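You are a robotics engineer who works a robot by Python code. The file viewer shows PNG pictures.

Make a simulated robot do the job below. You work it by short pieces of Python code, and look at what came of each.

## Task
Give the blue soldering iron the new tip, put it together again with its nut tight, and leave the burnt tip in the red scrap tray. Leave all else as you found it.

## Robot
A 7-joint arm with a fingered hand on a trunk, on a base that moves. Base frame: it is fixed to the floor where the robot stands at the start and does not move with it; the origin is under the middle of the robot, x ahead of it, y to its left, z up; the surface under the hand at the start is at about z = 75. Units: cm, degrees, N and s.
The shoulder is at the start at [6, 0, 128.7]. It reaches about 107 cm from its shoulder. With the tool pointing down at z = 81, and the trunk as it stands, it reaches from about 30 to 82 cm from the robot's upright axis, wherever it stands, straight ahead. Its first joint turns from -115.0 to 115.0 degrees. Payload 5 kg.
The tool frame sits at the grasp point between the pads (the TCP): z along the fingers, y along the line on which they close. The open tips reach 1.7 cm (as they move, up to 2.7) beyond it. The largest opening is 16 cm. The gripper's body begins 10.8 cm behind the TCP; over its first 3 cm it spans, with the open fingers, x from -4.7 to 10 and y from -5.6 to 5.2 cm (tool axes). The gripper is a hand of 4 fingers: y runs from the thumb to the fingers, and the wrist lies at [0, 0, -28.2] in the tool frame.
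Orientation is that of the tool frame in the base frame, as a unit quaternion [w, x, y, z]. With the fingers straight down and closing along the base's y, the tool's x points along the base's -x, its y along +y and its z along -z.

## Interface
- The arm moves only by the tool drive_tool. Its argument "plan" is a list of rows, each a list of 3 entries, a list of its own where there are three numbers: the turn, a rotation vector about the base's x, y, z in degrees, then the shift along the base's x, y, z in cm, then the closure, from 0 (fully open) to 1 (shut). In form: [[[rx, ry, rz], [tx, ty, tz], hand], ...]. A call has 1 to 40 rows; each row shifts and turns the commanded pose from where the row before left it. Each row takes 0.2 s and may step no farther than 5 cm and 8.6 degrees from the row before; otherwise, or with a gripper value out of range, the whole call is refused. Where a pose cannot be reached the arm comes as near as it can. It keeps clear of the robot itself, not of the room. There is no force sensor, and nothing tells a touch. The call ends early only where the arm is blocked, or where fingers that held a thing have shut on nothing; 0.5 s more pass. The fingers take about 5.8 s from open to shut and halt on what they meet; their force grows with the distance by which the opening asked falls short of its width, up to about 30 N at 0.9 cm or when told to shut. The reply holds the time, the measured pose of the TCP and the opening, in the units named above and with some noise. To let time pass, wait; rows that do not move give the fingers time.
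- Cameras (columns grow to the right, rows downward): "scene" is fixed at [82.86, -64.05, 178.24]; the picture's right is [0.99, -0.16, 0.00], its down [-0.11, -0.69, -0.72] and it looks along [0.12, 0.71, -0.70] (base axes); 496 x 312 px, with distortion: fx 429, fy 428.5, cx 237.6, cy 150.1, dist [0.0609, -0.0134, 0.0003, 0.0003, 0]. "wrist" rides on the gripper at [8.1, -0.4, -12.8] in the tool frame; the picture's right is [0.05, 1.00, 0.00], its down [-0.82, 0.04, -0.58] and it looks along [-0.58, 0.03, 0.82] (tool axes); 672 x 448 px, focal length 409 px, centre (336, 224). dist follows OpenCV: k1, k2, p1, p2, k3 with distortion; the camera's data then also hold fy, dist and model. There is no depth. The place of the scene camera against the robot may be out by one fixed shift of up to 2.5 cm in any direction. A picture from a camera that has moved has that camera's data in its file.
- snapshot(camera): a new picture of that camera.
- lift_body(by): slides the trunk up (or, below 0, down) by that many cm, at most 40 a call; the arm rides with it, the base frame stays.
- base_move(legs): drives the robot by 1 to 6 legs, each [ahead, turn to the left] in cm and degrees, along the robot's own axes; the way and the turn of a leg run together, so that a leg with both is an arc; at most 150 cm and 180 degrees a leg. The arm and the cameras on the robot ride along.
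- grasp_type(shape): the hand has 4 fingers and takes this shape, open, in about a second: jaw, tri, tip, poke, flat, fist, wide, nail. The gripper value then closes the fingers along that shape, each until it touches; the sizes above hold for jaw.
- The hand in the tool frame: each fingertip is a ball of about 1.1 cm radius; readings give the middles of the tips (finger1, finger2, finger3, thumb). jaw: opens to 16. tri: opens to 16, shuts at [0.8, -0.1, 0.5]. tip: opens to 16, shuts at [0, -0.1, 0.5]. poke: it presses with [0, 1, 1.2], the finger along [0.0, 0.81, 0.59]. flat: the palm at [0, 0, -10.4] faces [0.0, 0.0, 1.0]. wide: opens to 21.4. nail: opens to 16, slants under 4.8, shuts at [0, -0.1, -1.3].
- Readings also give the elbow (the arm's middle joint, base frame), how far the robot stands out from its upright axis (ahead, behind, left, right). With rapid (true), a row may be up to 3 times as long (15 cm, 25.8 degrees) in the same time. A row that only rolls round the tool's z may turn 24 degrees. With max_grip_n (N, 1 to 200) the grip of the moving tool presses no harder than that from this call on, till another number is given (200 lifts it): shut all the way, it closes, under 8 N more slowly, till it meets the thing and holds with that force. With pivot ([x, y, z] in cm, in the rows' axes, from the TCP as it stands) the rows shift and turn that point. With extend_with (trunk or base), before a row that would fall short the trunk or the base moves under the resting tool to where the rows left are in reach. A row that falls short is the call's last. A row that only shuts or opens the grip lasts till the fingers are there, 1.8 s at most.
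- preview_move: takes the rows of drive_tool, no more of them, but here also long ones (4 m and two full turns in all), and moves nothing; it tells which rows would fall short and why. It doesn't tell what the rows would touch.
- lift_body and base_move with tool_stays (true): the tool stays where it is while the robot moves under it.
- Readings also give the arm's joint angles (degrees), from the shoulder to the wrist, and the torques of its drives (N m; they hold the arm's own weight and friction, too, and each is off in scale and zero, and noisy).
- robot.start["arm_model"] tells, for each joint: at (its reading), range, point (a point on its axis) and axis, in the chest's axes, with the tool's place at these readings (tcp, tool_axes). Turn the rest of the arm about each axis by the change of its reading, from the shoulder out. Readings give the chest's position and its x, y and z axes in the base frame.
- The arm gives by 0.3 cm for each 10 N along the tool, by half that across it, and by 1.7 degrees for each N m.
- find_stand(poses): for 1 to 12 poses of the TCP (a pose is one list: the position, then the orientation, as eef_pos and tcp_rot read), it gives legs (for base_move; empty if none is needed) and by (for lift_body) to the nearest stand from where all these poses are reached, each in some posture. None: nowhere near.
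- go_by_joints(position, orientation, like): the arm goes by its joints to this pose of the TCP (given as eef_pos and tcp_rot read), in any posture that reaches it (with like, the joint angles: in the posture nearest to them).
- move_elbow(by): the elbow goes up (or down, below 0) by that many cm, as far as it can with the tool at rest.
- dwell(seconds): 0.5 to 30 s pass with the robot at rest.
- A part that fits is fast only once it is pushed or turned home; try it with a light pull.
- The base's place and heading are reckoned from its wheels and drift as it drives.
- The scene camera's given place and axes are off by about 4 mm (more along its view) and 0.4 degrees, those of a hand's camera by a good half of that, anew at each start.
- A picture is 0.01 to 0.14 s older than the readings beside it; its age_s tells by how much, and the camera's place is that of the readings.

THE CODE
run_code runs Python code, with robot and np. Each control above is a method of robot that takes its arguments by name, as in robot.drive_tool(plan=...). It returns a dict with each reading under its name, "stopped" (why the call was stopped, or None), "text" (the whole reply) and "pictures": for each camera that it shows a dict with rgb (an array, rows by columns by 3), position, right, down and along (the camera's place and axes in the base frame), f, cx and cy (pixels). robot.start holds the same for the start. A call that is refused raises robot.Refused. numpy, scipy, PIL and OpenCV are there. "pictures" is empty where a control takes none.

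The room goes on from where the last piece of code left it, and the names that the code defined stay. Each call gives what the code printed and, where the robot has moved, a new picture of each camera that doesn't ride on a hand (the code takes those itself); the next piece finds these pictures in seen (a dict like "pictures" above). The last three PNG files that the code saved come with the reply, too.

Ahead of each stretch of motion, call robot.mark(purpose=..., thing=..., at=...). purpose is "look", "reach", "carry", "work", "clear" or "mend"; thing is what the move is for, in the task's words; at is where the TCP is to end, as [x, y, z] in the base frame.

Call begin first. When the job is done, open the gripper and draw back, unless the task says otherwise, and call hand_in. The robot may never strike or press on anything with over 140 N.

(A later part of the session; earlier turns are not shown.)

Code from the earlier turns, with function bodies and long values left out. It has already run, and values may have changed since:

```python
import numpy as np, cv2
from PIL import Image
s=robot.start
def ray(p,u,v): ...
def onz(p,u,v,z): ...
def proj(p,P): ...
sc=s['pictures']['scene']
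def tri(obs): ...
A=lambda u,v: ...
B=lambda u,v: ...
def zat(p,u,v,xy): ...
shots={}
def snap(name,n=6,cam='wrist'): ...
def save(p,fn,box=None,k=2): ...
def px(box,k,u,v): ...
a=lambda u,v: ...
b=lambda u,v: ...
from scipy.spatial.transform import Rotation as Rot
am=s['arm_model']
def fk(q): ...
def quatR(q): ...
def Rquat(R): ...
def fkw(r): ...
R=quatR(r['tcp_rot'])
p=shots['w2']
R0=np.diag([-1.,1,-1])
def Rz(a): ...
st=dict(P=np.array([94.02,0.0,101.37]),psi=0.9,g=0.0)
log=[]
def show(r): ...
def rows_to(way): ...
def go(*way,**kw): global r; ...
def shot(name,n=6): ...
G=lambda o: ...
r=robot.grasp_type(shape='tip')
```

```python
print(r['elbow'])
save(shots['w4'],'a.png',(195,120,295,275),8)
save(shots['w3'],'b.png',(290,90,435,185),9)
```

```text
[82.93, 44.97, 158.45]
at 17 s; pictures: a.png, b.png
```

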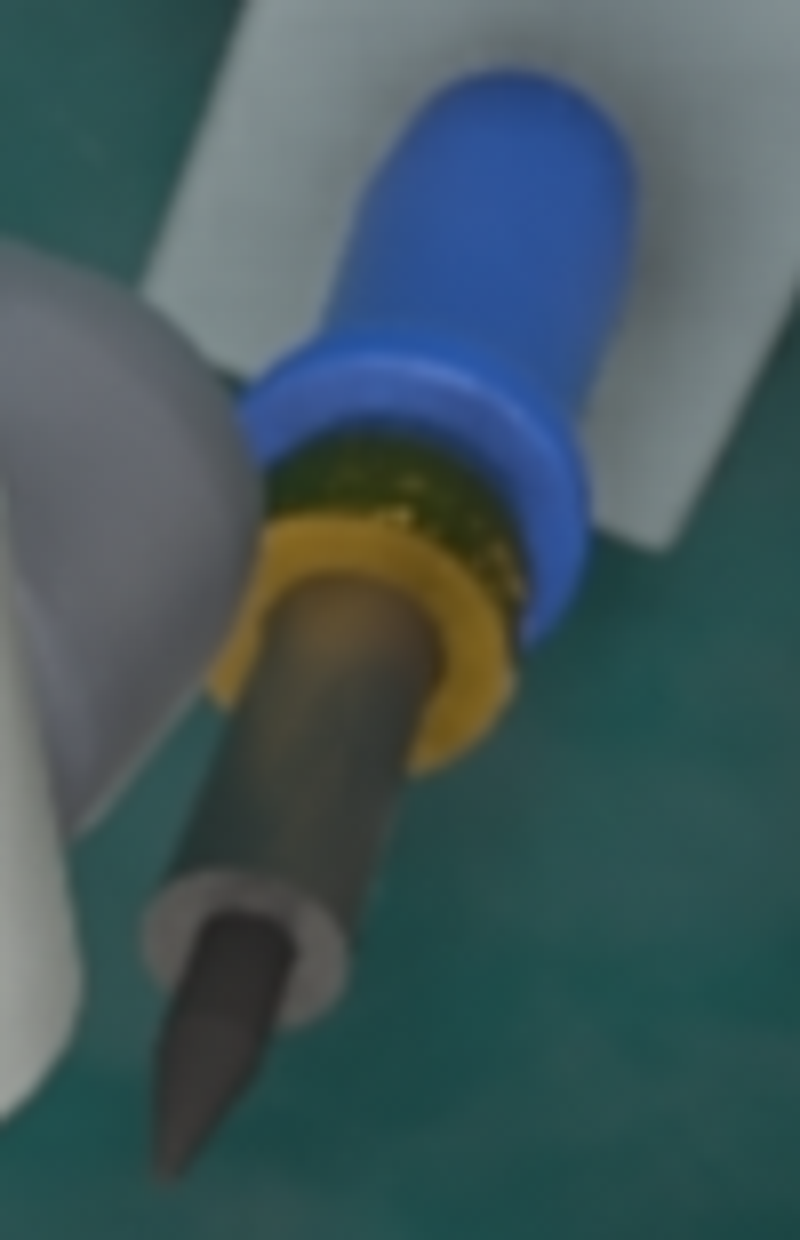

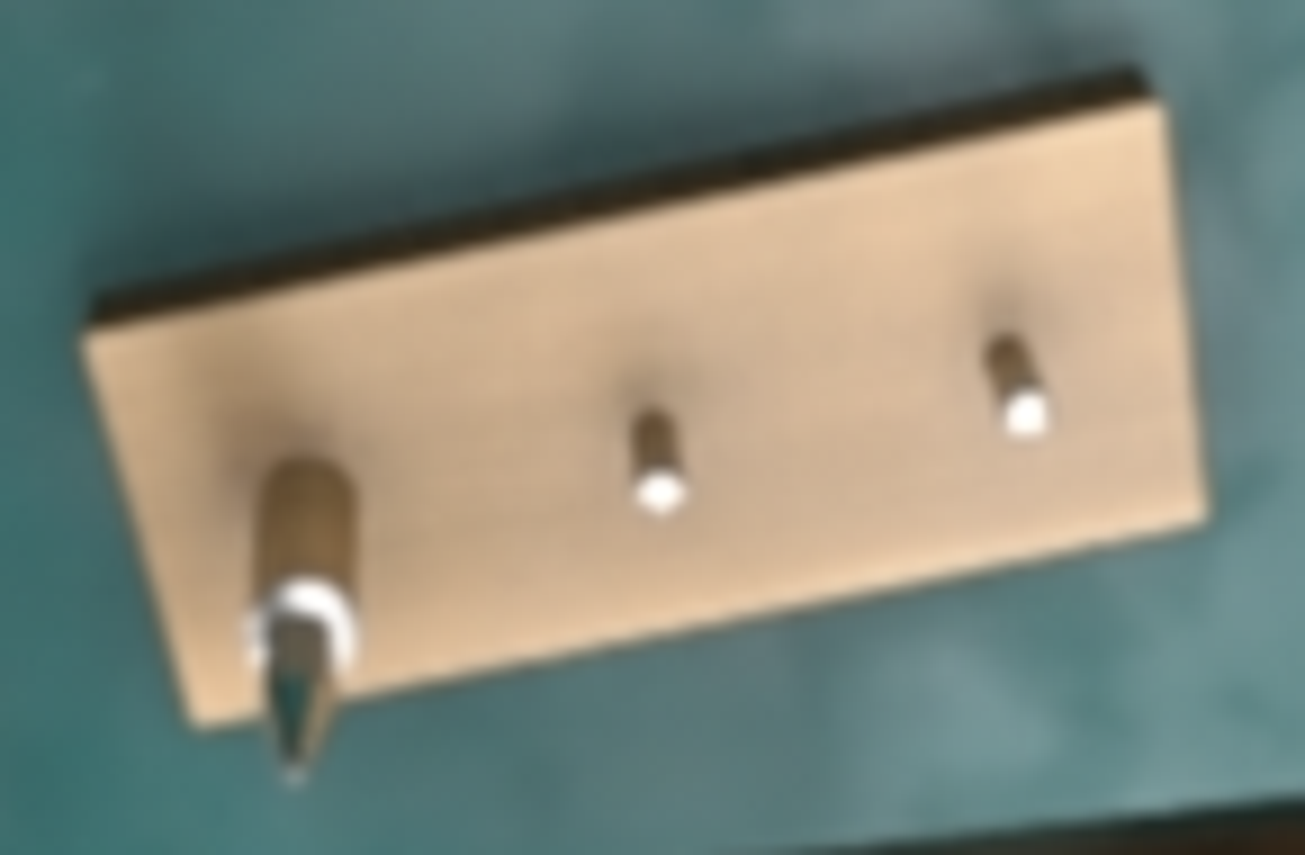

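```python
c=lambda u,v: ray(shots['w3'],*px((290,90),9,u,v))
for n,(q3,q2) in dict(tiptop=((294,775),(311,397)),shoulder=((301,632),(294,320)),bot=((307,502),(292,246)),peg2=((660,493),(296,607)),peg3=((1026,414),(299,890)),c1=((193,731),(86,87)),c2=((80,338),(493,73)),c3=((1165,97),(467,963)),c4=((1211,520),(125,974))).items():
    print(n,tri([c(*q3),b(*q2)]))
d=lambda u,v: ray(shots['w4'],*px((195,120),8,u,v))
for n,(q4,qs) in dict(tip=((168,1170),(422,160)),sleevetop=((246,950),(420,245)),nuttop=((357,650),(415,375))).items():
    print(n,tri([d(*q4),ray(sc,*A(*qs))]))
print(onz(shots['w4'],572/2,154/2,75.4),onz(sc,*A(435,915),75.4))
```

```text
tiptop (array([94.6 ,  1.62, 82.07]), [0.01, 0.01])
shoulder (array([94.6 ,  1.56, 78.78]), [0.04, 0.04])
bot (array([94.55,  1.61, 75.49]), [0.01, 0.01])
peg2 (array([98.59,  2.  , 77.23]), [0.02, 0.02])
peg3 (array([102.61,   2.42,  77.18]), [0.01, 0.01])
c1 (array([92.82, -1.09, 75.63]), [0.02, 0.02])
c2 (array([92.33,  3.91, 75.56]), [0.01, 0.01])
c3 (array([104.39,   5.13,  75.47]), [0.01, 0.01])
c4 (array([104.9,   0.1,  75.5]), [0.01, 0.01])
tip (array([102.76,  33.38,  97.35]), [0.16, 0.16])
sleevetop (array([102.77,  33.46,  94.6 ]), [0.11, 0.11])
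nuttop (array([102.74,  33.33,  90.36]), [0.13, 0.13])
[103.    28.34  75.4 ] [102.51  28.27  75.4 ]
at 17 s; pictures: none, as the robot has not moved
```

```python
go(dict(P=[102.85,33.55,100.2],psi=-285,g=G(6),v=2))
save(shot('w5'),'w.png'); print(r['elbow'])
```

```text
t 18.4 pos [102.75, 33.53, 100.13] err [-0.1  -0.02 -0.07] roterr [ 0.27  0.21 -0.53] open 6.01 stopped None
  tips [[2.99, 12.6, -1.49], [0.03, 4.08, 0.68], [-3.0, 12.1, -1.14], [-0.06, -4.25, 0.4]] 
  q [-52.7, 48.1, -63.4, 126.3, 47.6, 56.8, 128.4] tau [0.56, -17.81, -9.13, -4.47, -0.02, -0.07, -0.06]
  !! joints allow a turn about the tool's z of [80.0, -360.0]
[81.55, 55.25, 153.21]
at 18 s; pictures: scene, w.png
```

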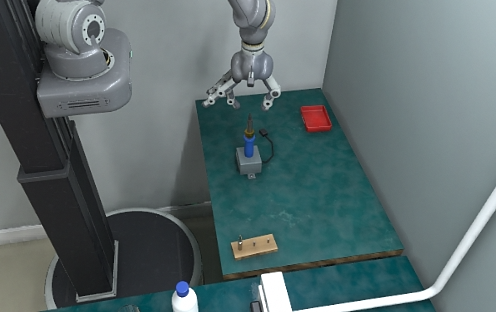

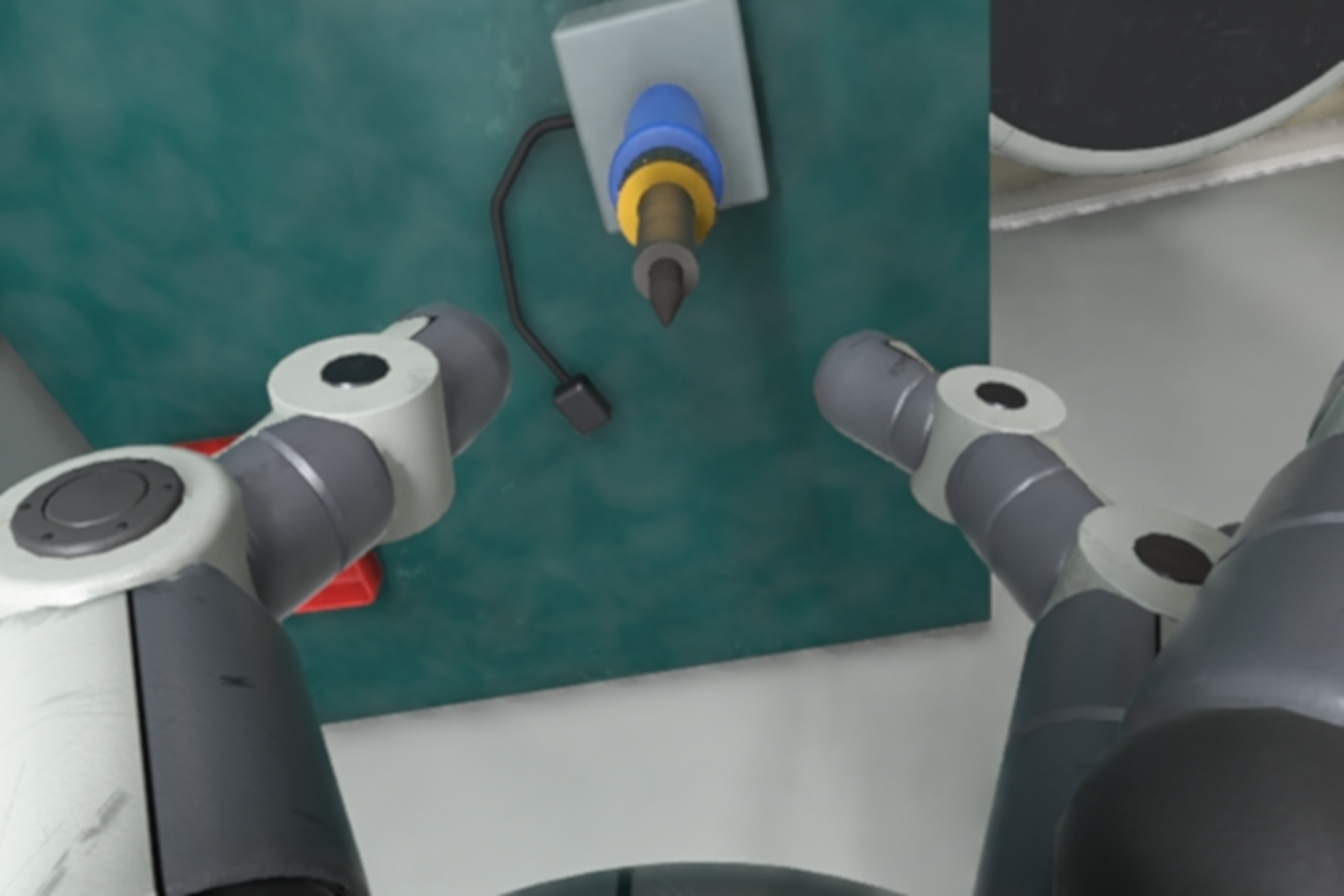

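```python
from scipy.optimize import least_squares
from scipy.ndimage import map_coordinates, gaussian_filter
for n in ('w2','w2b','w3','w4','w5'):
    p=shots[n];R=quatR(p['r']['tcp_rot'])
    print(n,R.T@(p['position']-p['r']['eef_pos']),np.round(R.T@p['right'],4).tolist(),np.round(R.T@p['along'],4).tolist())
Cs=[];Rs=[]
for n in ('w2','w2b','w3','w4','w5'):
    p=shots[n];R=quatR(p['r']['tcp_rot']);Cs.append(R.T@(p['position']-p['r']['eef_pos']));Rs.append(R.T@np.array([p['right'],p['down'],p['along']]).T)
Cnom=np.mean(Cs,0);Rnom=Rot.from_matrix(Rs).mean().as_matrix()
def camdict(C,R,f=408.6,rgb=None): return dict(position=C,right=R[:,0],down=R[:,1],along=R[:,2],f=f,cx=336.,cy=224.,rgb=rgb)
def sphere_outline(p,X,rad,n=60):
    v=np.array(X)-p['position'];D=np.linalg.norm(v);v/=D
    e1=np.cross(p['down'],v);e1/=np.linalg.norm(e1);e2=np.cross(v,e1)
    al=np.arcsin(rad/D)
    return np.array([proj(p,p['position']+v*np.cos(al)+np.sin(al)*(np.cos(t)*e1+np.sin(t)*e2)) for t in np.linspace(0,2*np.pi,n)])
def circ(p,X,rad,n=60):
    return np.array([proj(p,np.array(X)+rad*np.array([np.cos(t),np.sin(t),0])) for t in np.linspace(0,2*np.pi,n)])
def overlay(p,curves,fn,box,k,gamma=1.0):
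    im=p['rgb'][box[1]:box[3],box[0]:box[2]]
    im=(255*(im/255.)**gamma).astype(np.uint8)
    im=np.array(Image.fromarray(im).resize((im.shape[1]*k,im.shape[0]*k),Image.BICUBIC))
    for c_ in curves:
        q=((np.atleast_2d(c_)-box[:2]+.5)*k-.5)
        for x,y in q: cv2.circle(im,(int(round(x)),int(round(y))),1,(255,0,0),-1)
    Image.fromarray(im).save(fn)
tc=camdict(Cnom,Rnom,rgb=shots['w5']['rgb'])
overlay(tc,[sphere_outline(tc,[0,4.03,.66],1.0),sphere_outline(tc,[0,-4.24,.37],1.2)],'a.png',(190,30,490,250),5)
```

```text
w2 [  8.08  -0.32 -12.76] [0.0551, 0.9985, -0.0019] [-0.5761, 0.0334, 0.8167]
w2b [  8.06  -0.35 -12.73] [0.0526, 0.9986, 0.0] [-0.5765, 0.0305, 0.8165]
w3 [  8.1   -0.41 -12.77] [0.0529, 0.9986, -0.0021] [-0.5769, 0.0323, 0.8163]
w4 [  8.    -0.33 -12.81] [0.0533, 0.9986, 0.0007] [-0.5761, 0.0303, 0.8168]
w5 [  8.09  -0.26 -12.91] [0.0561, 0.9984, 0.0001] [-0.5768, 0.0324, 0.8163]
at 18 s; pictures: a.png
```

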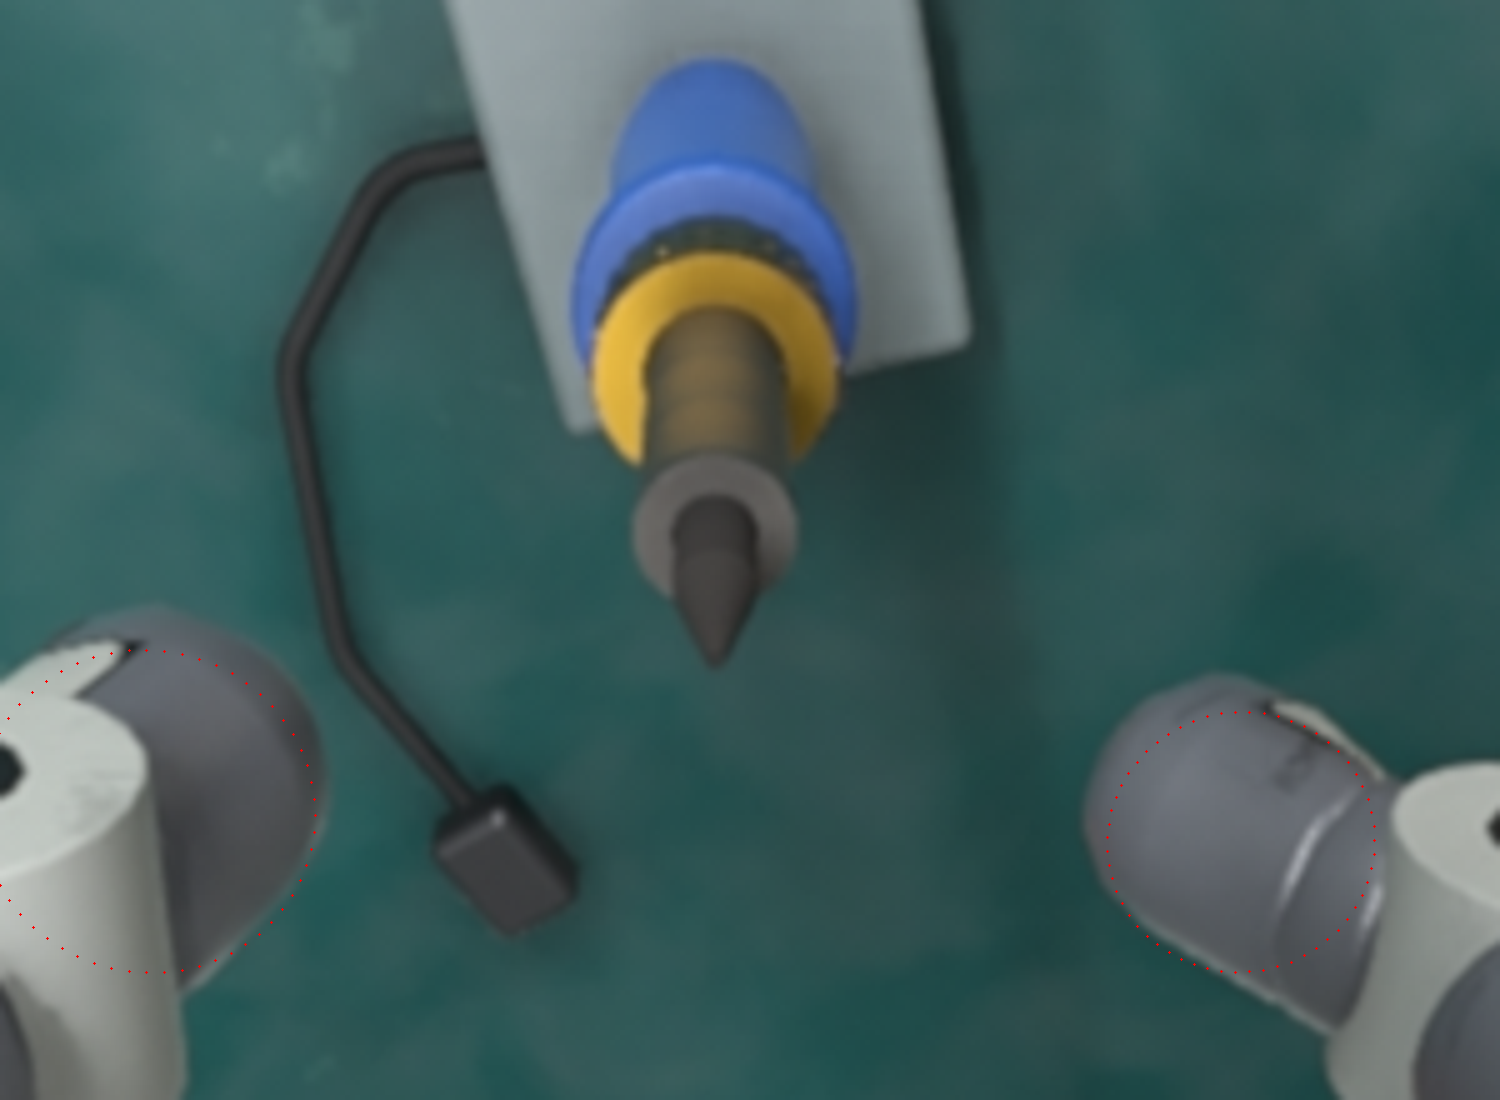

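```python
for n in ('w2','w2b'): print(shots[n]['position'],shots[n]['along'].tolist(),shots[n]['right'].tolist())
def projN(p,P):
    q=P-p['position'];z=q@p['along']
    return np.stack([p['cx']+p['f']*(q@p['right'])/z,p['cy']+p['f']*(q@p['down'])/z],-1),z
res=0.1;xs=np.arange(88,140,res);ys=np.arange(-6,72,res)
def rect(p,z=74.6):
    X,Y=np.meshgrid(xs,ys);P=np.stack([X,Y,np.full_like(X,z)],-1)
    uv,zz=projN(p,P);uv=uv.astype(np.float32);uv[zz<1]=-100
    im=cv2.remap(p['rgb'].astype(np.float32),uv[...,0],uv[...,1],cv2.INTER_CUBIC)
    m=(im[...,1]>im[...,0]*1.25)&(im[...,1]>im[...,2]*0.93)&(im[...,1]>30)
    m=cv2.erode(m.astype(np.uint8),np.ones((9,9)))>0
    g=np.log(im.sum(-1).clip(1,None))
    f=lambda s_:gaussian_filter(g*m,s_)/np.maximum(gaussian_filter(m*1.,s_),1e-3)
    return ((f(1.0)-f(7))*m).astype(np.float32),m
RC={}
def matches(n1,n2,z=74.6,h=25,sr=10,step=35):
    for n in (n1,n2):
        if n not in RC: RC[n]=rect(shots[n],z)
    (g1,m1),(g2,m2)=RC[n1],RC[n2];out=[]
    for i in range(h+sr,len(ys)-h-sr,step):
        for j in range(h+sr,len(xs)-h-sr,step):
            if m1[i-h:i+h+1,j-h:j+h+1].mean()<.97 or m2[i-h:i+h+1,j-h:j+h+1].mean()<.97: continue
            c_=cv2.matchTemplate(g2[i-h-sr:i+h+sr+1,j-h-sr:j+h+sr+1],g1[i-h:i+h+1,j-h:j+h+1],cv2.TM_CCOEFF_NORMED)
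            a_,b_=np.unravel_index(c_.argmax(),c_.shape)
            if c_.max()<.75 or a_ in(0,2*sr) or b_ in (0,2*sr): continue
            sub=lambda l,m_,r_:.5*(l-r_)/(l-2*m_+r_)
            di=a_-sr+sub(*c_[a_-1:a_+2,b_]);dj=b_-sr+sub(*c_[a_,b_-1:b_+2])
            out.append((proj(shots[n1],[xs[j],ys[i],z]),proj(shots[n2],[xs[j]+dj*res,ys[i]+di*res,z]),(xs[j],ys[i],dj*res,di*res)))
    return out
import itertools
M={}
names=['w2b','w3','w4','w5']
for n1,n2 in itertools.combinations(names,2):
    M[n1,n2]=matches(n1,n2)
    if M[n1,n2]:
        e=np.array([m[2] for m in M[n1,n2]]);print(n1,n2,len(e),e.mean(0),e.std(0))
Image.fromarray(np.hstack([(RC[n][0]*1500+128).clip(0,255).astype(np.uint8) for n in names])).save('a.png')
```

```text
[ 85.94  -0.44 114.07] [0.5755, 0.0426, -0.8167] [-0.0711, 0.9975000000000002, 0.0019]
[ 85.86  -0.45 114.1 ] [0.5759, 0.039700000000000006, -0.8164999999999999] [-0.0686, 0.9976000000000002, 0.0]
w2b w3 12 [116.29   5.37   0.21   0.39] [7.35 3.23 0.04 0.02]
w2b w4 3 [96.17 24.33  0.45  0.4 ] [1.65 1.65 0.01 0.01]
w4 w5 17 [103.24  52.88  -0.2   -0.2 ] [ 9.14 13.7   0.02  0.04]
at 18 s; pictures: none, as the robot has not moved
```

```python
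def edgepts(p,curve,normals,sr=3.0,sig=0.6,minmag=4):
    im=gaussian_filter(p['rgb'].astype(float),(sig,sig,0));ts=np.arange(-sr,sr+.01,.25);out=[]
    for q,nn in zip(curve,normals):
        pts=q+ts[:,None]*nn
        prof=np.stack([map_coordinates(im[...,k],[pts[:,1],pts[:,0]],order=1) for k in range(3)],-1)
        prof=gaussian_filter(prof,(2,0),mode='nearest')
        g=np.linalg.norm(np.gradient(prof,.25,axis=0),axis=1);i=g.argmax()
        if i<2 or i>len(ts)-3 or g[i]<minmag: continue
        out.append(q+nn*(ts[i]+.25*.5*(g[i-1]-g[i+1])/(g[i-1]-2*g[i]+g[i+1])))
    return np.array(out)
def fitcirc(p,uv,z,rad,arcs=((-130,130),),sr=3,fixr=False,minmag=4):
    # angles measured from the direction toward the camera
    X=onz(p,*uv,z);par=np.array([X[0],X[1],rad])
    for it in range(3):
        a0=np.arctan2(*(p['position'][:2]-par[:2])[::-1])
        th=a0+np.radians(np.concatenate([np.arange(l,h_,4) for l,h_ in arcs]))
        pt=lambda rr:projN(p,np.stack([par[0]+rr*np.cos(th),par[1]+rr*np.sin(th),0*th+z],-1))[0]
        cu=pt(par[2]);nn=pt(par[2]+.01)-cu;nn/=np.linalg.norm(nn,axis=1)[:,None]
        E=edgepts(p,cu,nn,sr if it==0 else 2.0,minmag=minmag)
        W=np.array([onz(p,*e,z)[:2] for e in E])
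        f=least_squares(lambda x:np.r_[np.linalg.norm(W-x[:2],axis=1)-x[2],(x[2]-rad)*(100 if fixr else 0)],par,loss='soft_l1',f_scale=.02);par=f.x
    return proj(p,[par[0],par[1],z]),par,E,np.std(f.fun)
OBS={}
def addobs(name,view,uv,sig=.3): OBS.setdefault(name,{})[view]=(np.array(uv,float),sig)
for n,(q3,q2) in dict(tiptop=((294,775),(311,397)),shoulder=((301,632),(294,320)),bot=((307,502),(292,246)),peg2=((660,493),(296,607)),peg3=((1026,414),(299,890)),c1=((193,731),(86,87)),c2=((80,338),(493,73)),c3=((1165,97),(467,963)),c4=((1211,520),(125,974))).items():
    addobs(n,'w3',px((290,90),9,*q3),.5);addobs(n,'w2b',px((310,20),7,*q2),.5)
cv_={'w4':[],'w5':[]}
for view,name,uv,z,rad,arcs in [('w5','nuttop',px((190,30),5,715,380),90.3,1.4,((-130,130),)),('w5','sltop',px((190,30),5,715,533),94.5,.8,((-130,130),)),('w5','flange',px((190,30),5,715,310),87.8,1.75,((-100,100),)),
    ('w4','nuttop',px((195,120),8,357,650),90.3,1.4,((-130,20),)),('w4','sltop',px((195,120),8,246,950),94.5,.8,((-130,130),))]:
    uv,par,E,sd=fitcirc(shots[view],uv,z,rad,arcs);print(view,name,uv,par,len(E),round(sd,3));cv_[view]+=[E,uv];addobs(name,view,uv)
addobs('oldtip','w5',px((190,30),5,715,657),.7);addobs('oldtip','w4',px((195,120),8,168,1172),.7)
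def toolmeas(p):
    R1=quatR(p['r']['tcp_rot']);Rc=np.array([p['right'],p['down'],p['along']]).T;R2=Rc@Rnom.T
    R=Rot.from_matrix([R1,R2]).mean().as_matrix()
    return .5*(np.array(p['r']['eef_pos'])+p['position']-R@Cnom),R
def BA(views,axis_groups=(),verbose=True):
    global HE,CAM,PT,ZT,POSE
    meas={v:toolmeas(shots[v]) for v in views}
    pn=[n for n in OBS if sum(v in views for v in OBS[n])>=2]
    x0=np.r_[np.zeros(6),74.6,0,np.zeros(6*len(views)),np.concatenate([tri([ray(shots[v],*o[0]) for v,o in OBS[n].items() if v in views])[0] for n in pn])]
    MM={k:(np.array([m[0] for m in v]),np.array([m[1] for m in v])) for k,v in M.items() if v and k[0] in views and k[1] in views}
    def unpack(x):
        C=Cnom+x[:3];Rc=Rot.from_rotvec(x[3:6],degrees=True).as_matrix()@Rnom;cams={};poses={}
        for i,v in enumerate(views):
            e=x[8+6*i:14+6*i];P=meas[v][0]+e[:3];R=Rot.from_rotvec(e[3:],degrees=True).as_matrix()@meas[v][1]
            cams[v]=camdict(P+R@C,R@Rc,408.6+x[7],shots[v]['rgb']);poses[v]=(P,R)
        return (C,Rc,408.6+x[7]),cams,dict(zip(pn,x[8+6*len(views):].reshape(-1,3))),poses
    def onzN(p,uv,z):
        d_=p['along']+((uv[:,:1]-336)*p['right']+(uv[:,1:]-224)*p['down'])/p['f'];return p['position']+d_*(z-p['position'][2])/d_[:,2:]
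    def fun(x):
        he,cams,pts,_=unpack(x);out=[x[:3]/.25,x[3:6]/.25,[x[7]/1.0]]
        e=x[8:8+6*len(views)].reshape(-1,6);out+=[(e[:,:3]/.04).ravel(),(e[:,3:]/.07).ravel()]
        for n in pn:
            for v,(uv,sg) in OBS[n].items():
                if v in views: out.append((proj(cams[v],pts[n])-uv)/sg)
        for (v1,v2),(u1,u2) in MM.items():
            out.append(((onzN(cams[v1],u1,x[6])-onzN(cams[v2],u2,x[6]))[:,:2]/.03).ravel())
        for g in axis_groups:
            g=[n for n in g if n in pts]
            for n in g[1:]: out.append((pts[n][:2]-pts[g[0]][:2])/.02)
        return np.concatenate(out)
    f=least_squares(fun,x0,loss='soft_l1',f_scale=2);sd=np.sqrt(np.diag(np.linalg.inv(f.jac.T@f.jac)))
    HE,CAM,PT,POSE=unpack(f.x);ZT=f.x[6]
    if verbose:
        print('he',f.x[:8],'sd',sd[:8],'rms',np.sqrt(np.mean(f.fun**2)))
        for i,n in enumerate(pn): print(n,PT[n],sd[8+6*len(views)+3*i:][:3])
        for v in views: print(v,POSE[v][0]-shots[v]['st']['P'],Rot.from_matrix(POSE[v][1]@(Rz(shots[v]['st']['psi'])@R0).T).as_rotvec(degrees=True))
BA(names,[('nuttop','sltop','oldtip')])
overlay(shots['w4'],cv_['w4'],'a.png',(195,150,295,275),8)
overlay(shots['w5'],cv_['w5'],'b.png',(290,50,380,170),8)
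```

```text
w5 nuttop [332.55 105.05] [102.66  33.34   1.38] 65 0.009
w5 sltop [332.54 136.57] [102.67  33.42   0.8 ] 65 0.006
w5 flange [332.32  92.81] [102.71  33.44   1.78] 50 0.024
w4 nuttop [238.44 200.74] [102.89  33.29   1.4 ] 38 0.033
w4 sltop [225.11 238.61] [102.85  33.46   0.81] 65 0.011
he [-0.03 -0.    0.01 -0.15 -0.09  0.02 74.35 -0.01] sd [0.07 0.06 0.25 0.08 0.08 0.13 0.29 0.78] rms 0.48743416568270065
tiptop [94.65  1.63 82.21] [0.05 0.06 0.29]
shoulder [94.65  1.57 78.94] [0.05 0.06 0.3 ]
bot [94.6   1.63 75.67] [0.06 0.06 0.31]
peg2 [98.63  2.01 77.41] [0.06 0.06 0.3 ]
peg3 [102.64   2.42  77.37] [0.07 0.06 0.3 ]
c1 [92.87 -1.07 75.81] [0.06 0.07 0.31]
c2 [92.39  3.92 75.75] [0.05 0.06 0.3 ]
c3 [104.42   5.12  75.69] [0.07 0.06 0.31]
c4 [104.92   0.1   75.69] [0.08 0.07 0.31]
nuttop [102.74  33.63  89.69] [0.05 0.07 0.28]
sltop [102.74  33.62  94.2 ] [0.05 0.07 0.27]
oldtip [102.73  33.62  96.82] [0.05 0.07 0.27]
w2b [-0.08  0.02 -0.02] [-0.01 -0.04 -0.02]
w3 [-0.05  0.14 -0.  ] [ 0.01  0.15 -0.19]
w4 [-0.05  0.04  0.11] [ 0.02  0.09 -0.4 ]
w5 [-0.12  0.   -0.01] [ 0.28  0.17 -0.43]
at 18 s; pictures: a.png, b.png
```

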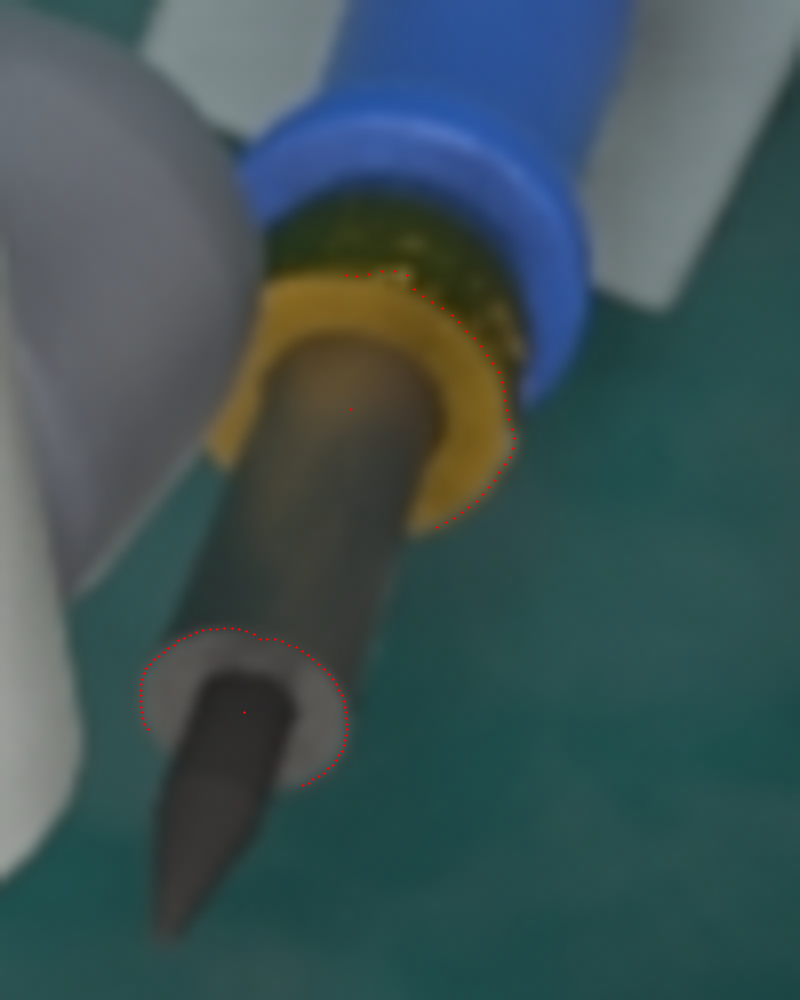

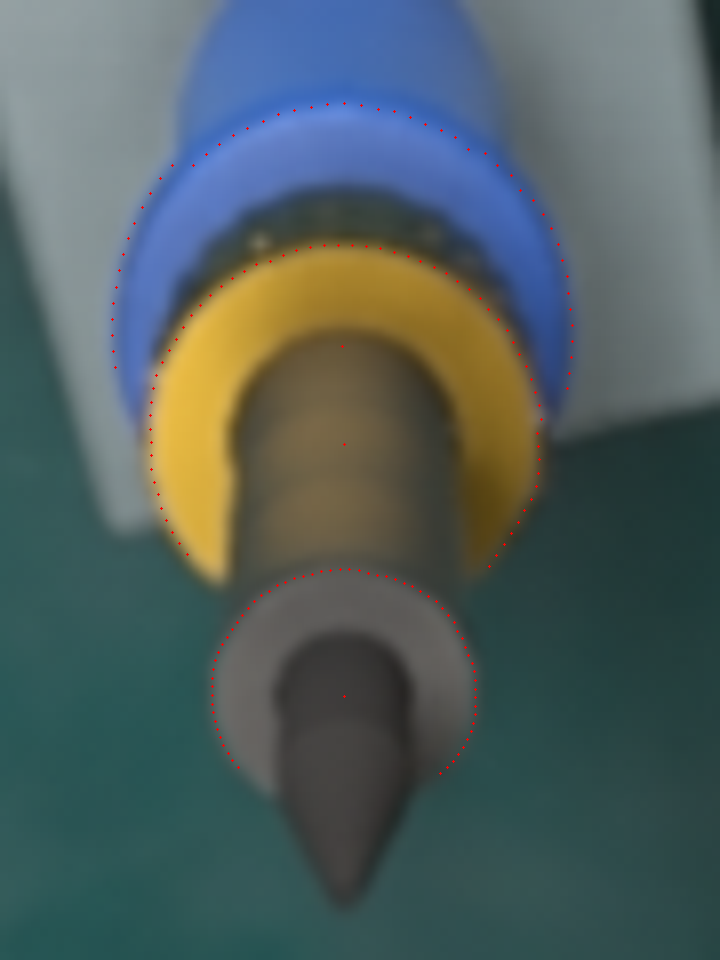

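```python
go(dict(P=[102.84,33.62,89.8],g=G(4.4),v=1.6))
save(shot('w6'),'w.png'); print(r['elbow'])
```

```text
t 20.3 pos [102.64, 33.59, 89.83] err [-0.2  -0.03  0.03] roterr [ 0.09  0.07 -0.11] open 4.51 stopped None
  tips [[2.98, 12.25, -1.14], [-0.09, 3.24, 0.64], [-3.01, 11.86, -0.88], [-0.03, -3.46, 0.38]] 
  q [-44.4, 58.5, -50.5, 124.2, 66.4, 49.1, 119.6] tau [0.77, -20.1, -8.52, -2.81, 0.0, -0.14, -0.1]
  !! joints allow a turn about the tool's z of [60.0, -360.0]
[86.8, 55.23, 146.61]
at 20 s; pictures: scene, w.png
```

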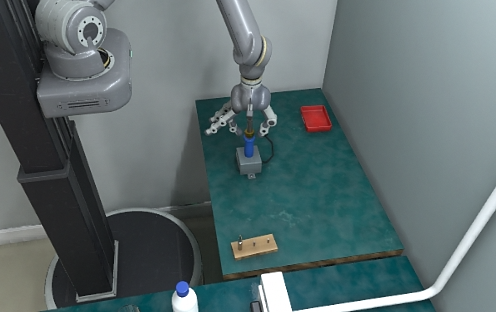

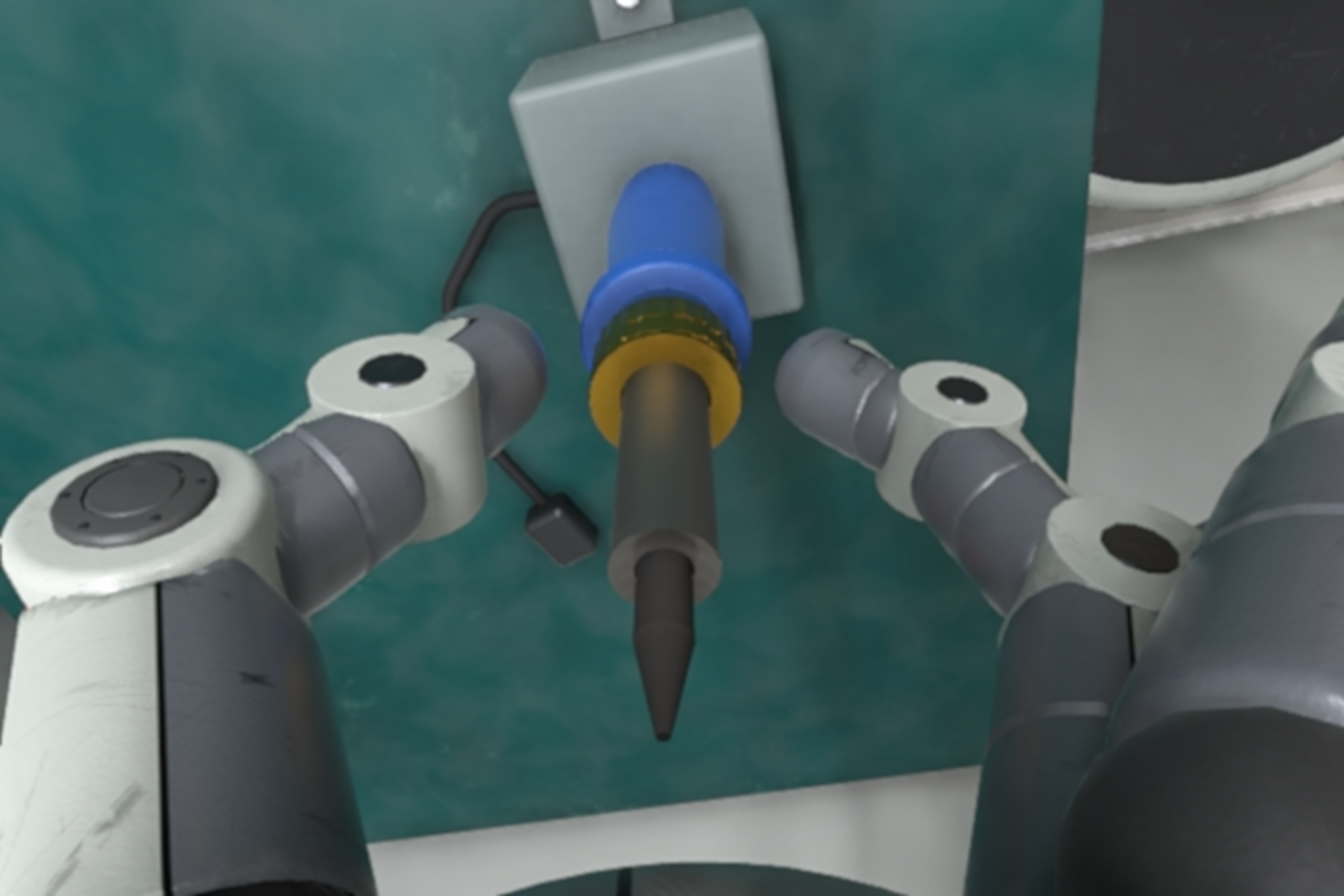

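```python
p=shots['w6'];cv_=[]
for name,uv,z,rad,arcs in [('nuttop',(333,199),89.7,1.4,((-120,120),)),('sltop',(332.5,284),94.2,.8,((-130,130),)),('flange',(333,164),87.4,1.8,((-100,100),))]:
    uv,par,E,sd=fitcirc(p,uv,z,rad,arcs);print(name,uv,par,len(E),round(sd,3));cv_+=[E,uv]
    if name!='flange': addobs(name,'w6',uv)
addobs('oldtip','w6',(331.3,368),.8)
for n in ('w4','w5'): M[n,'w6']=matches(n,'w6');print(len(M[n,'w6']))
names.append('w6')
BA(names,[('nuttop','sltop','oldtip')])
def fitball(rgb,X,rad,arc,he):
    tc=camdict(he[0],he[1],he[2],rgb);X=np.array(X,float);D=np.linalg.norm(X-he[0])
    cu=sphere_outline(tc,X,rad*1.1,91)+[0,-4];c0=proj(tc,X)+[0,-4];nn=cu-c0;nn/=np.linalg.norm(nn,axis=1)[:,None]
    an=np.degrees(np.arctan2(-nn[:,1],nn[:,0]));k=((an-arc[0])%360)<=(arc[1]-arc[0])
    E=edgepts(tc,cu[k],nn[k],5);Rr=np.array([ray(tc,*e)[1] for e in E])
    f=least_squares(lambda x:np.arccos(Rr@ray(tc,*x[:2])[1])*409-x[2],np.r_[c0,28],loss='soft_l1',f_scale=.3)
    return f.x[:2],proj(tc,X),np.sin(f.x[2]/409)*D,E
for X,rad,arc in [([0,3.25,.65],1.0,(100,230)),([0,-3.46,.38],1.2,(-35,90))]:
    o=fitball(p['rgb'],X,rad,arc,HE);print(o[:3]);cv_+=[o[3],o[0]]
overlay(p,cv_,'a.png',(210,110,460,380),5,.7)
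```

```text
nuttop [332.2  200.78] [102.88  33.6    1.4 ] 60 0.008
sltop [331.71 285.45] [102.85  33.58   0.8 ] 63 0.012
flange [332.68 164.9 ] [102.81  33.31   1.74] 45 0.017
15
33
he [-0.01 -0.    0.   -0.15 -0.13  0.02 74.39 -0.14] sd [0.06 0.05 0.25 0.07 0.07 0.12 0.27 0.71] rms 0.653282186611327
tiptop [94.65  1.63 82.24] [0.05 0.05 0.28]
shoulder [94.65  1.57 78.97] [0.05 0.05 0.29]
bot [94.6   1.63 75.71] [0.06 0.06 0.3 ]
peg2 [98.63  2.01 77.45] [0.06 0.06 0.29]
peg3 [102.64   2.42  77.4 ] [0.06 0.06 0.29]
c1 [92.87 -1.07 75.85] [0.06 0.06 0.3 ]
c2 [92.39  3.92 75.79] [0.05 0.05 0.29]
c3 [104.41   5.12  75.72] [0.07 0.06 0.29]
c4 [104.92   0.1   75.73] [0.07 0.07 0.3 ]
nuttop [102.74  33.62  89.72] [0.04 0.06 0.27]
sltop [102.74  33.63  94.18] [0.05 0.06 0.26]
oldtip [102.73  33.62  96.86] [0.05 0.06 0.26]
w2b [-0.08  0.02 -0.02] [-0.01 -0.02 -0.02]
w3 [-0.05  0.15  0.  ] [ 0.01  0.14 -0.19]
w4 [-0.06  0.05  0.11] [-0.01  0.09 -0.4 ]
w5 [-0.11  0.01 -0.  ] [ 0.24  0.21 -0.44]
w6 [-0.11 -0.01 -0.02] [ 0.2  -0.05 -0.15]
(array([414.89, 191.31]), array([416.64, 195.95]), np.float64(1.0526930255841234))
(array([239.25, 185.63]), array([240.04, 191.8 ]), np.float64(1.258293481300967))
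at 20 s; pictures: a.png
```

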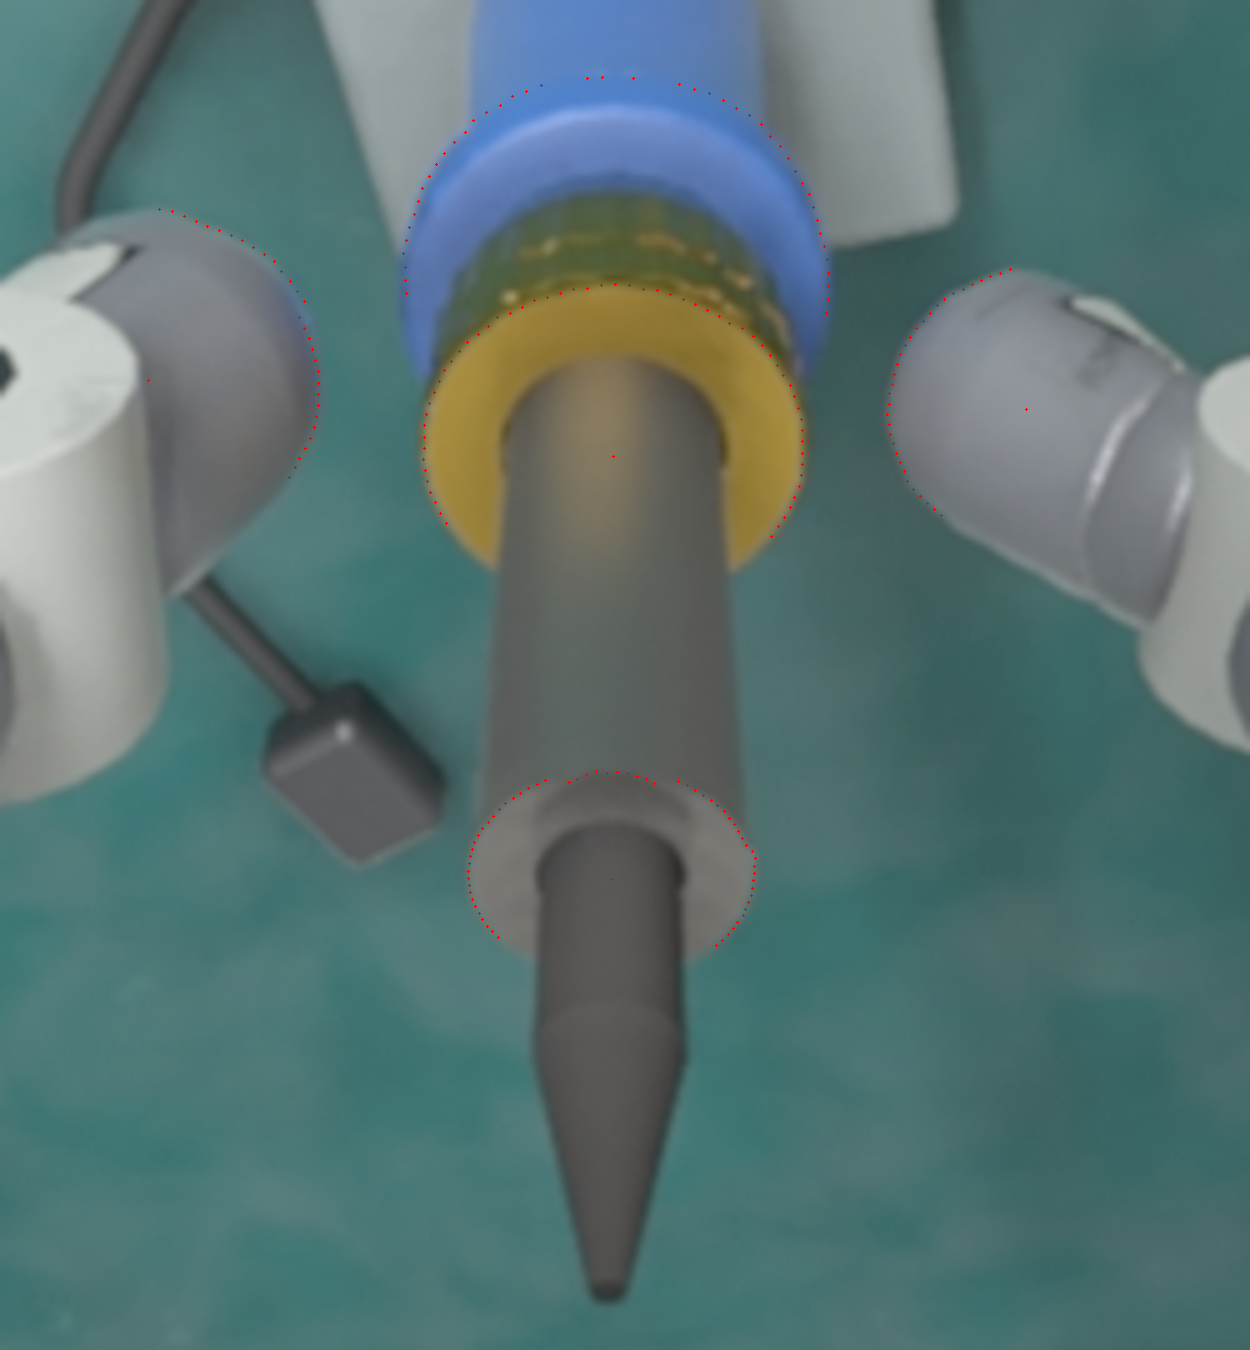

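```python
robot.mark(purpose="work",thing="nut of the blue soldering iron (unscrew)",at=[102.75,33.62,90.0])
go(dict(g=1.0))
save(shot('w7'),'a.png',(210,110,460,380),4)
go(dict(psi=-165,w=12))
save(shot('w8'),'b.png',(210,110,460,380),4)
```

```text
t 22.1 pos [102.64, 33.58, 89.78] err [-0.2  -0.04 -0.02] roterr [ 0.11  0.23 -0.11] open 2.43 stopped None
  tips [[3.05, 10.68, -0.03], [-0.03, 2.12, 0.53], [-3.01, 10.6, -0.04], [-0.02, -2.29, 0.21]] 
  q [-44.4, 58.6, -50.4, 124.2, 66.4, 49.1, 119.6] tau [0.41, -20.37, -9.04, -3.08, -0.11, -0.13, 0.08]
  !! joints allow a turn about the tool's z of [60.0, -360.0]
t 24.7 pos [102.67, 33.62, 89.8] err [-0.17  0.    0.  ] roterr [-0.23 -0.03  0.06] open 2.46 stopped None
  tips [[3.0, 10.23, 0.2], [-0.03, 2.12, 0.53], [-2.97, 10.46, 0.16], [-0.02, -2.29, 0.21]] 
  q [-24.7, 45.7, -27.5, 124.1, 49.1, 26.9, 20.1] tau [0.45, -20.77, -4.46, -4.56, 0.12, -0.11, 0.0]
  !! joints allow a turn about the tool's z of [180.0, -290.0]
at 25 s; pictures: scene, a.png, b.png
```

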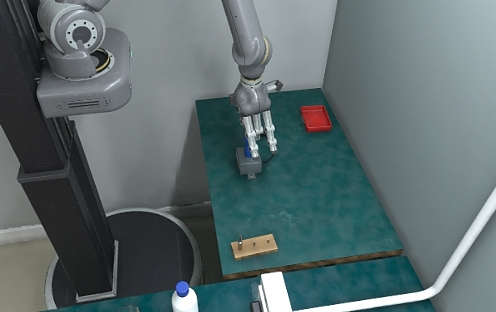

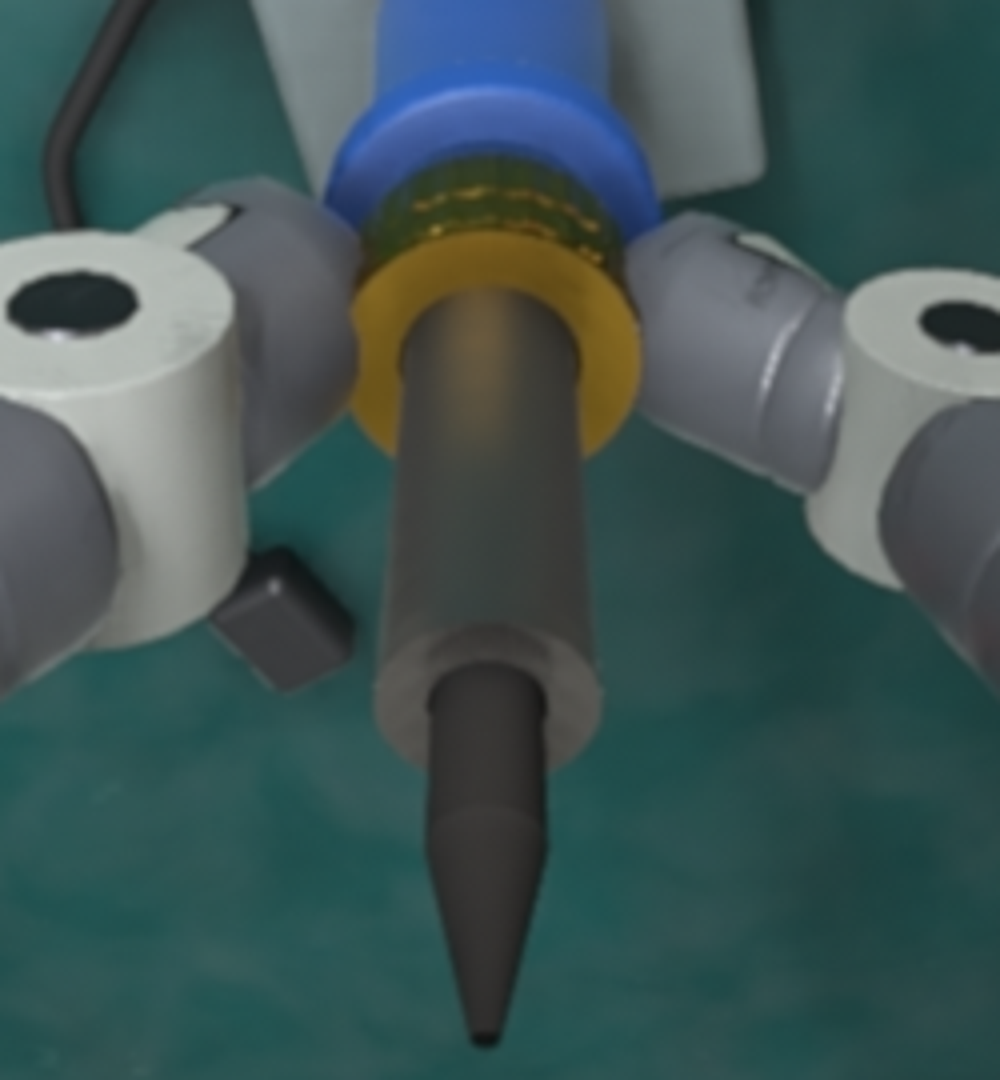

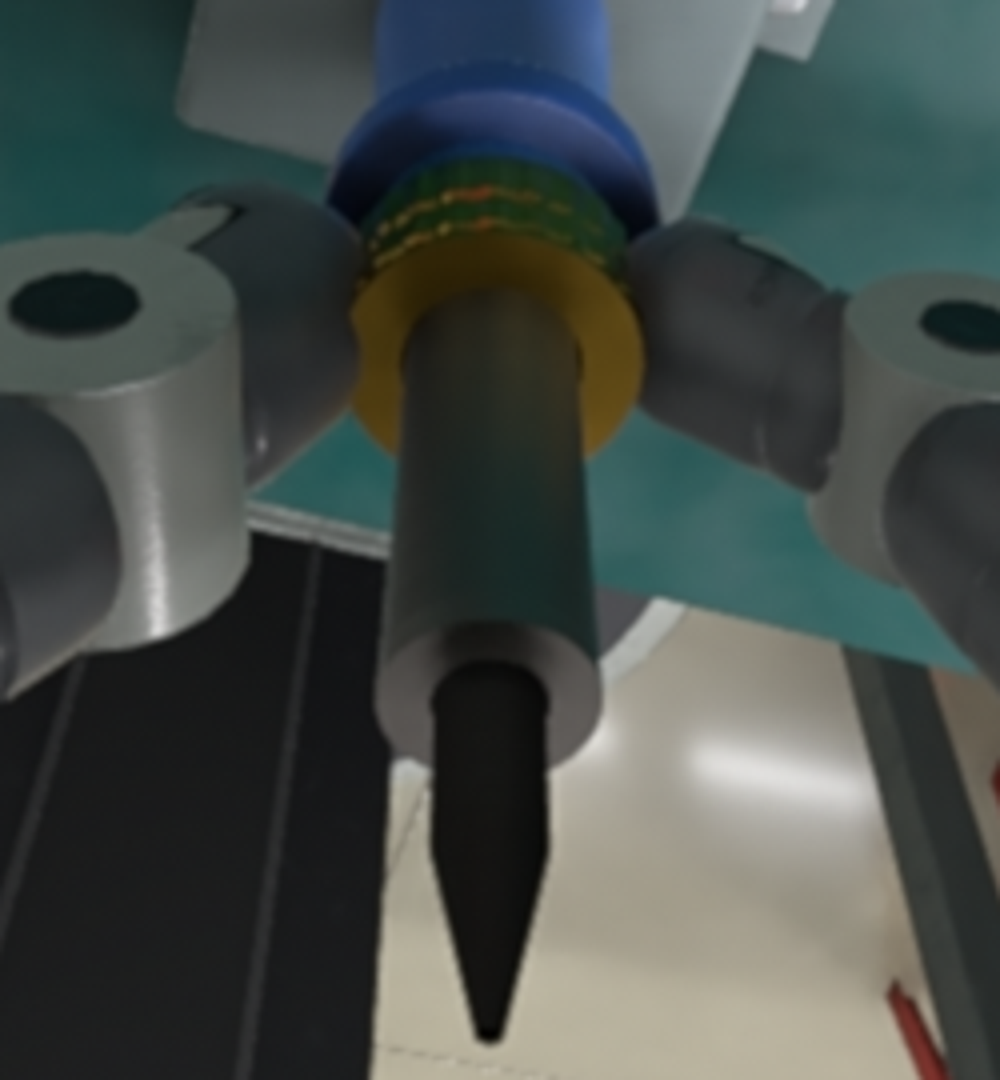

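```python
go(dict(psi=75,w=15))
save(shot('w9'),'b.png',(210,110,460,380),4)
def tcam(p): return camdict(np.array([HE[0][0],HE[0][1],Cnom[2]-.35]),HE[1],HE[2],p['rgb'])
def ucam(p):
    # camera in an upright frame fixed to the tool (tool frame turned by R0), origin TCP
    t=tcam(p);return camdict(R0@t['position'],R0@HE[1],HE[2],p['rgb'])
for n in ('w6','w7','w8','w9'):
    u=ucam(shots[n]);o=[]
    for name,uv,z,rad,arcs in [('nuttop',(333,201),.3,1.4,((-60,60),(90,120),(-120,-100))),('sltop',(332,285),4.75,.8,((-130,130),))]:
        uv,par,E,sd=fitcirc(u,uv,z,rad,arcs);o+=[name,uv,par]
    print(n,*o)
```

```text
t 28.2 pos [102.65, 33.58, 89.86] err [-0.19 -0.04  0.06] roterr [-0.07  0.09  0.46] open 2.46 stopped None
  tips [[3.0, 10.23, 0.2], [-0.03, 2.12, 0.53], [-3.03, 10.48, 0.11], [-0.02, -2.29, 0.21]] 
  q [17.2, 43.1, 18.2, 124.1, -47.0, 22.0, -133.7] tau [0.59, -20.47, 2.62, -3.49, 0.04, -0.14, 0.08]
  !! joints allow a turn about the tool's z of [360.0, -50.0]
w6 nuttop [332.2  200.75] [ 0.01 -0.    1.41] sltop [331.73 285.44] [0.03 0.   0.8 ]
w7 nuttop [332.16 201.01] [ 0.02 -0.    1.4 ] sltop [331.4  286.44] [ 0.07 -0.    0.81]
w8 nuttop [332.37 200.62] [0.01 0.   1.39] sltop [331.82 285.81] [0.05 0.01 0.81]
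w9 nuttop [332.43 201.37] [0.04 0.01 1.4 ] sltop [332.09 284.25] [-0.01  0.01  0.8 ]
at 28 s; pictures: scene, b.png
```

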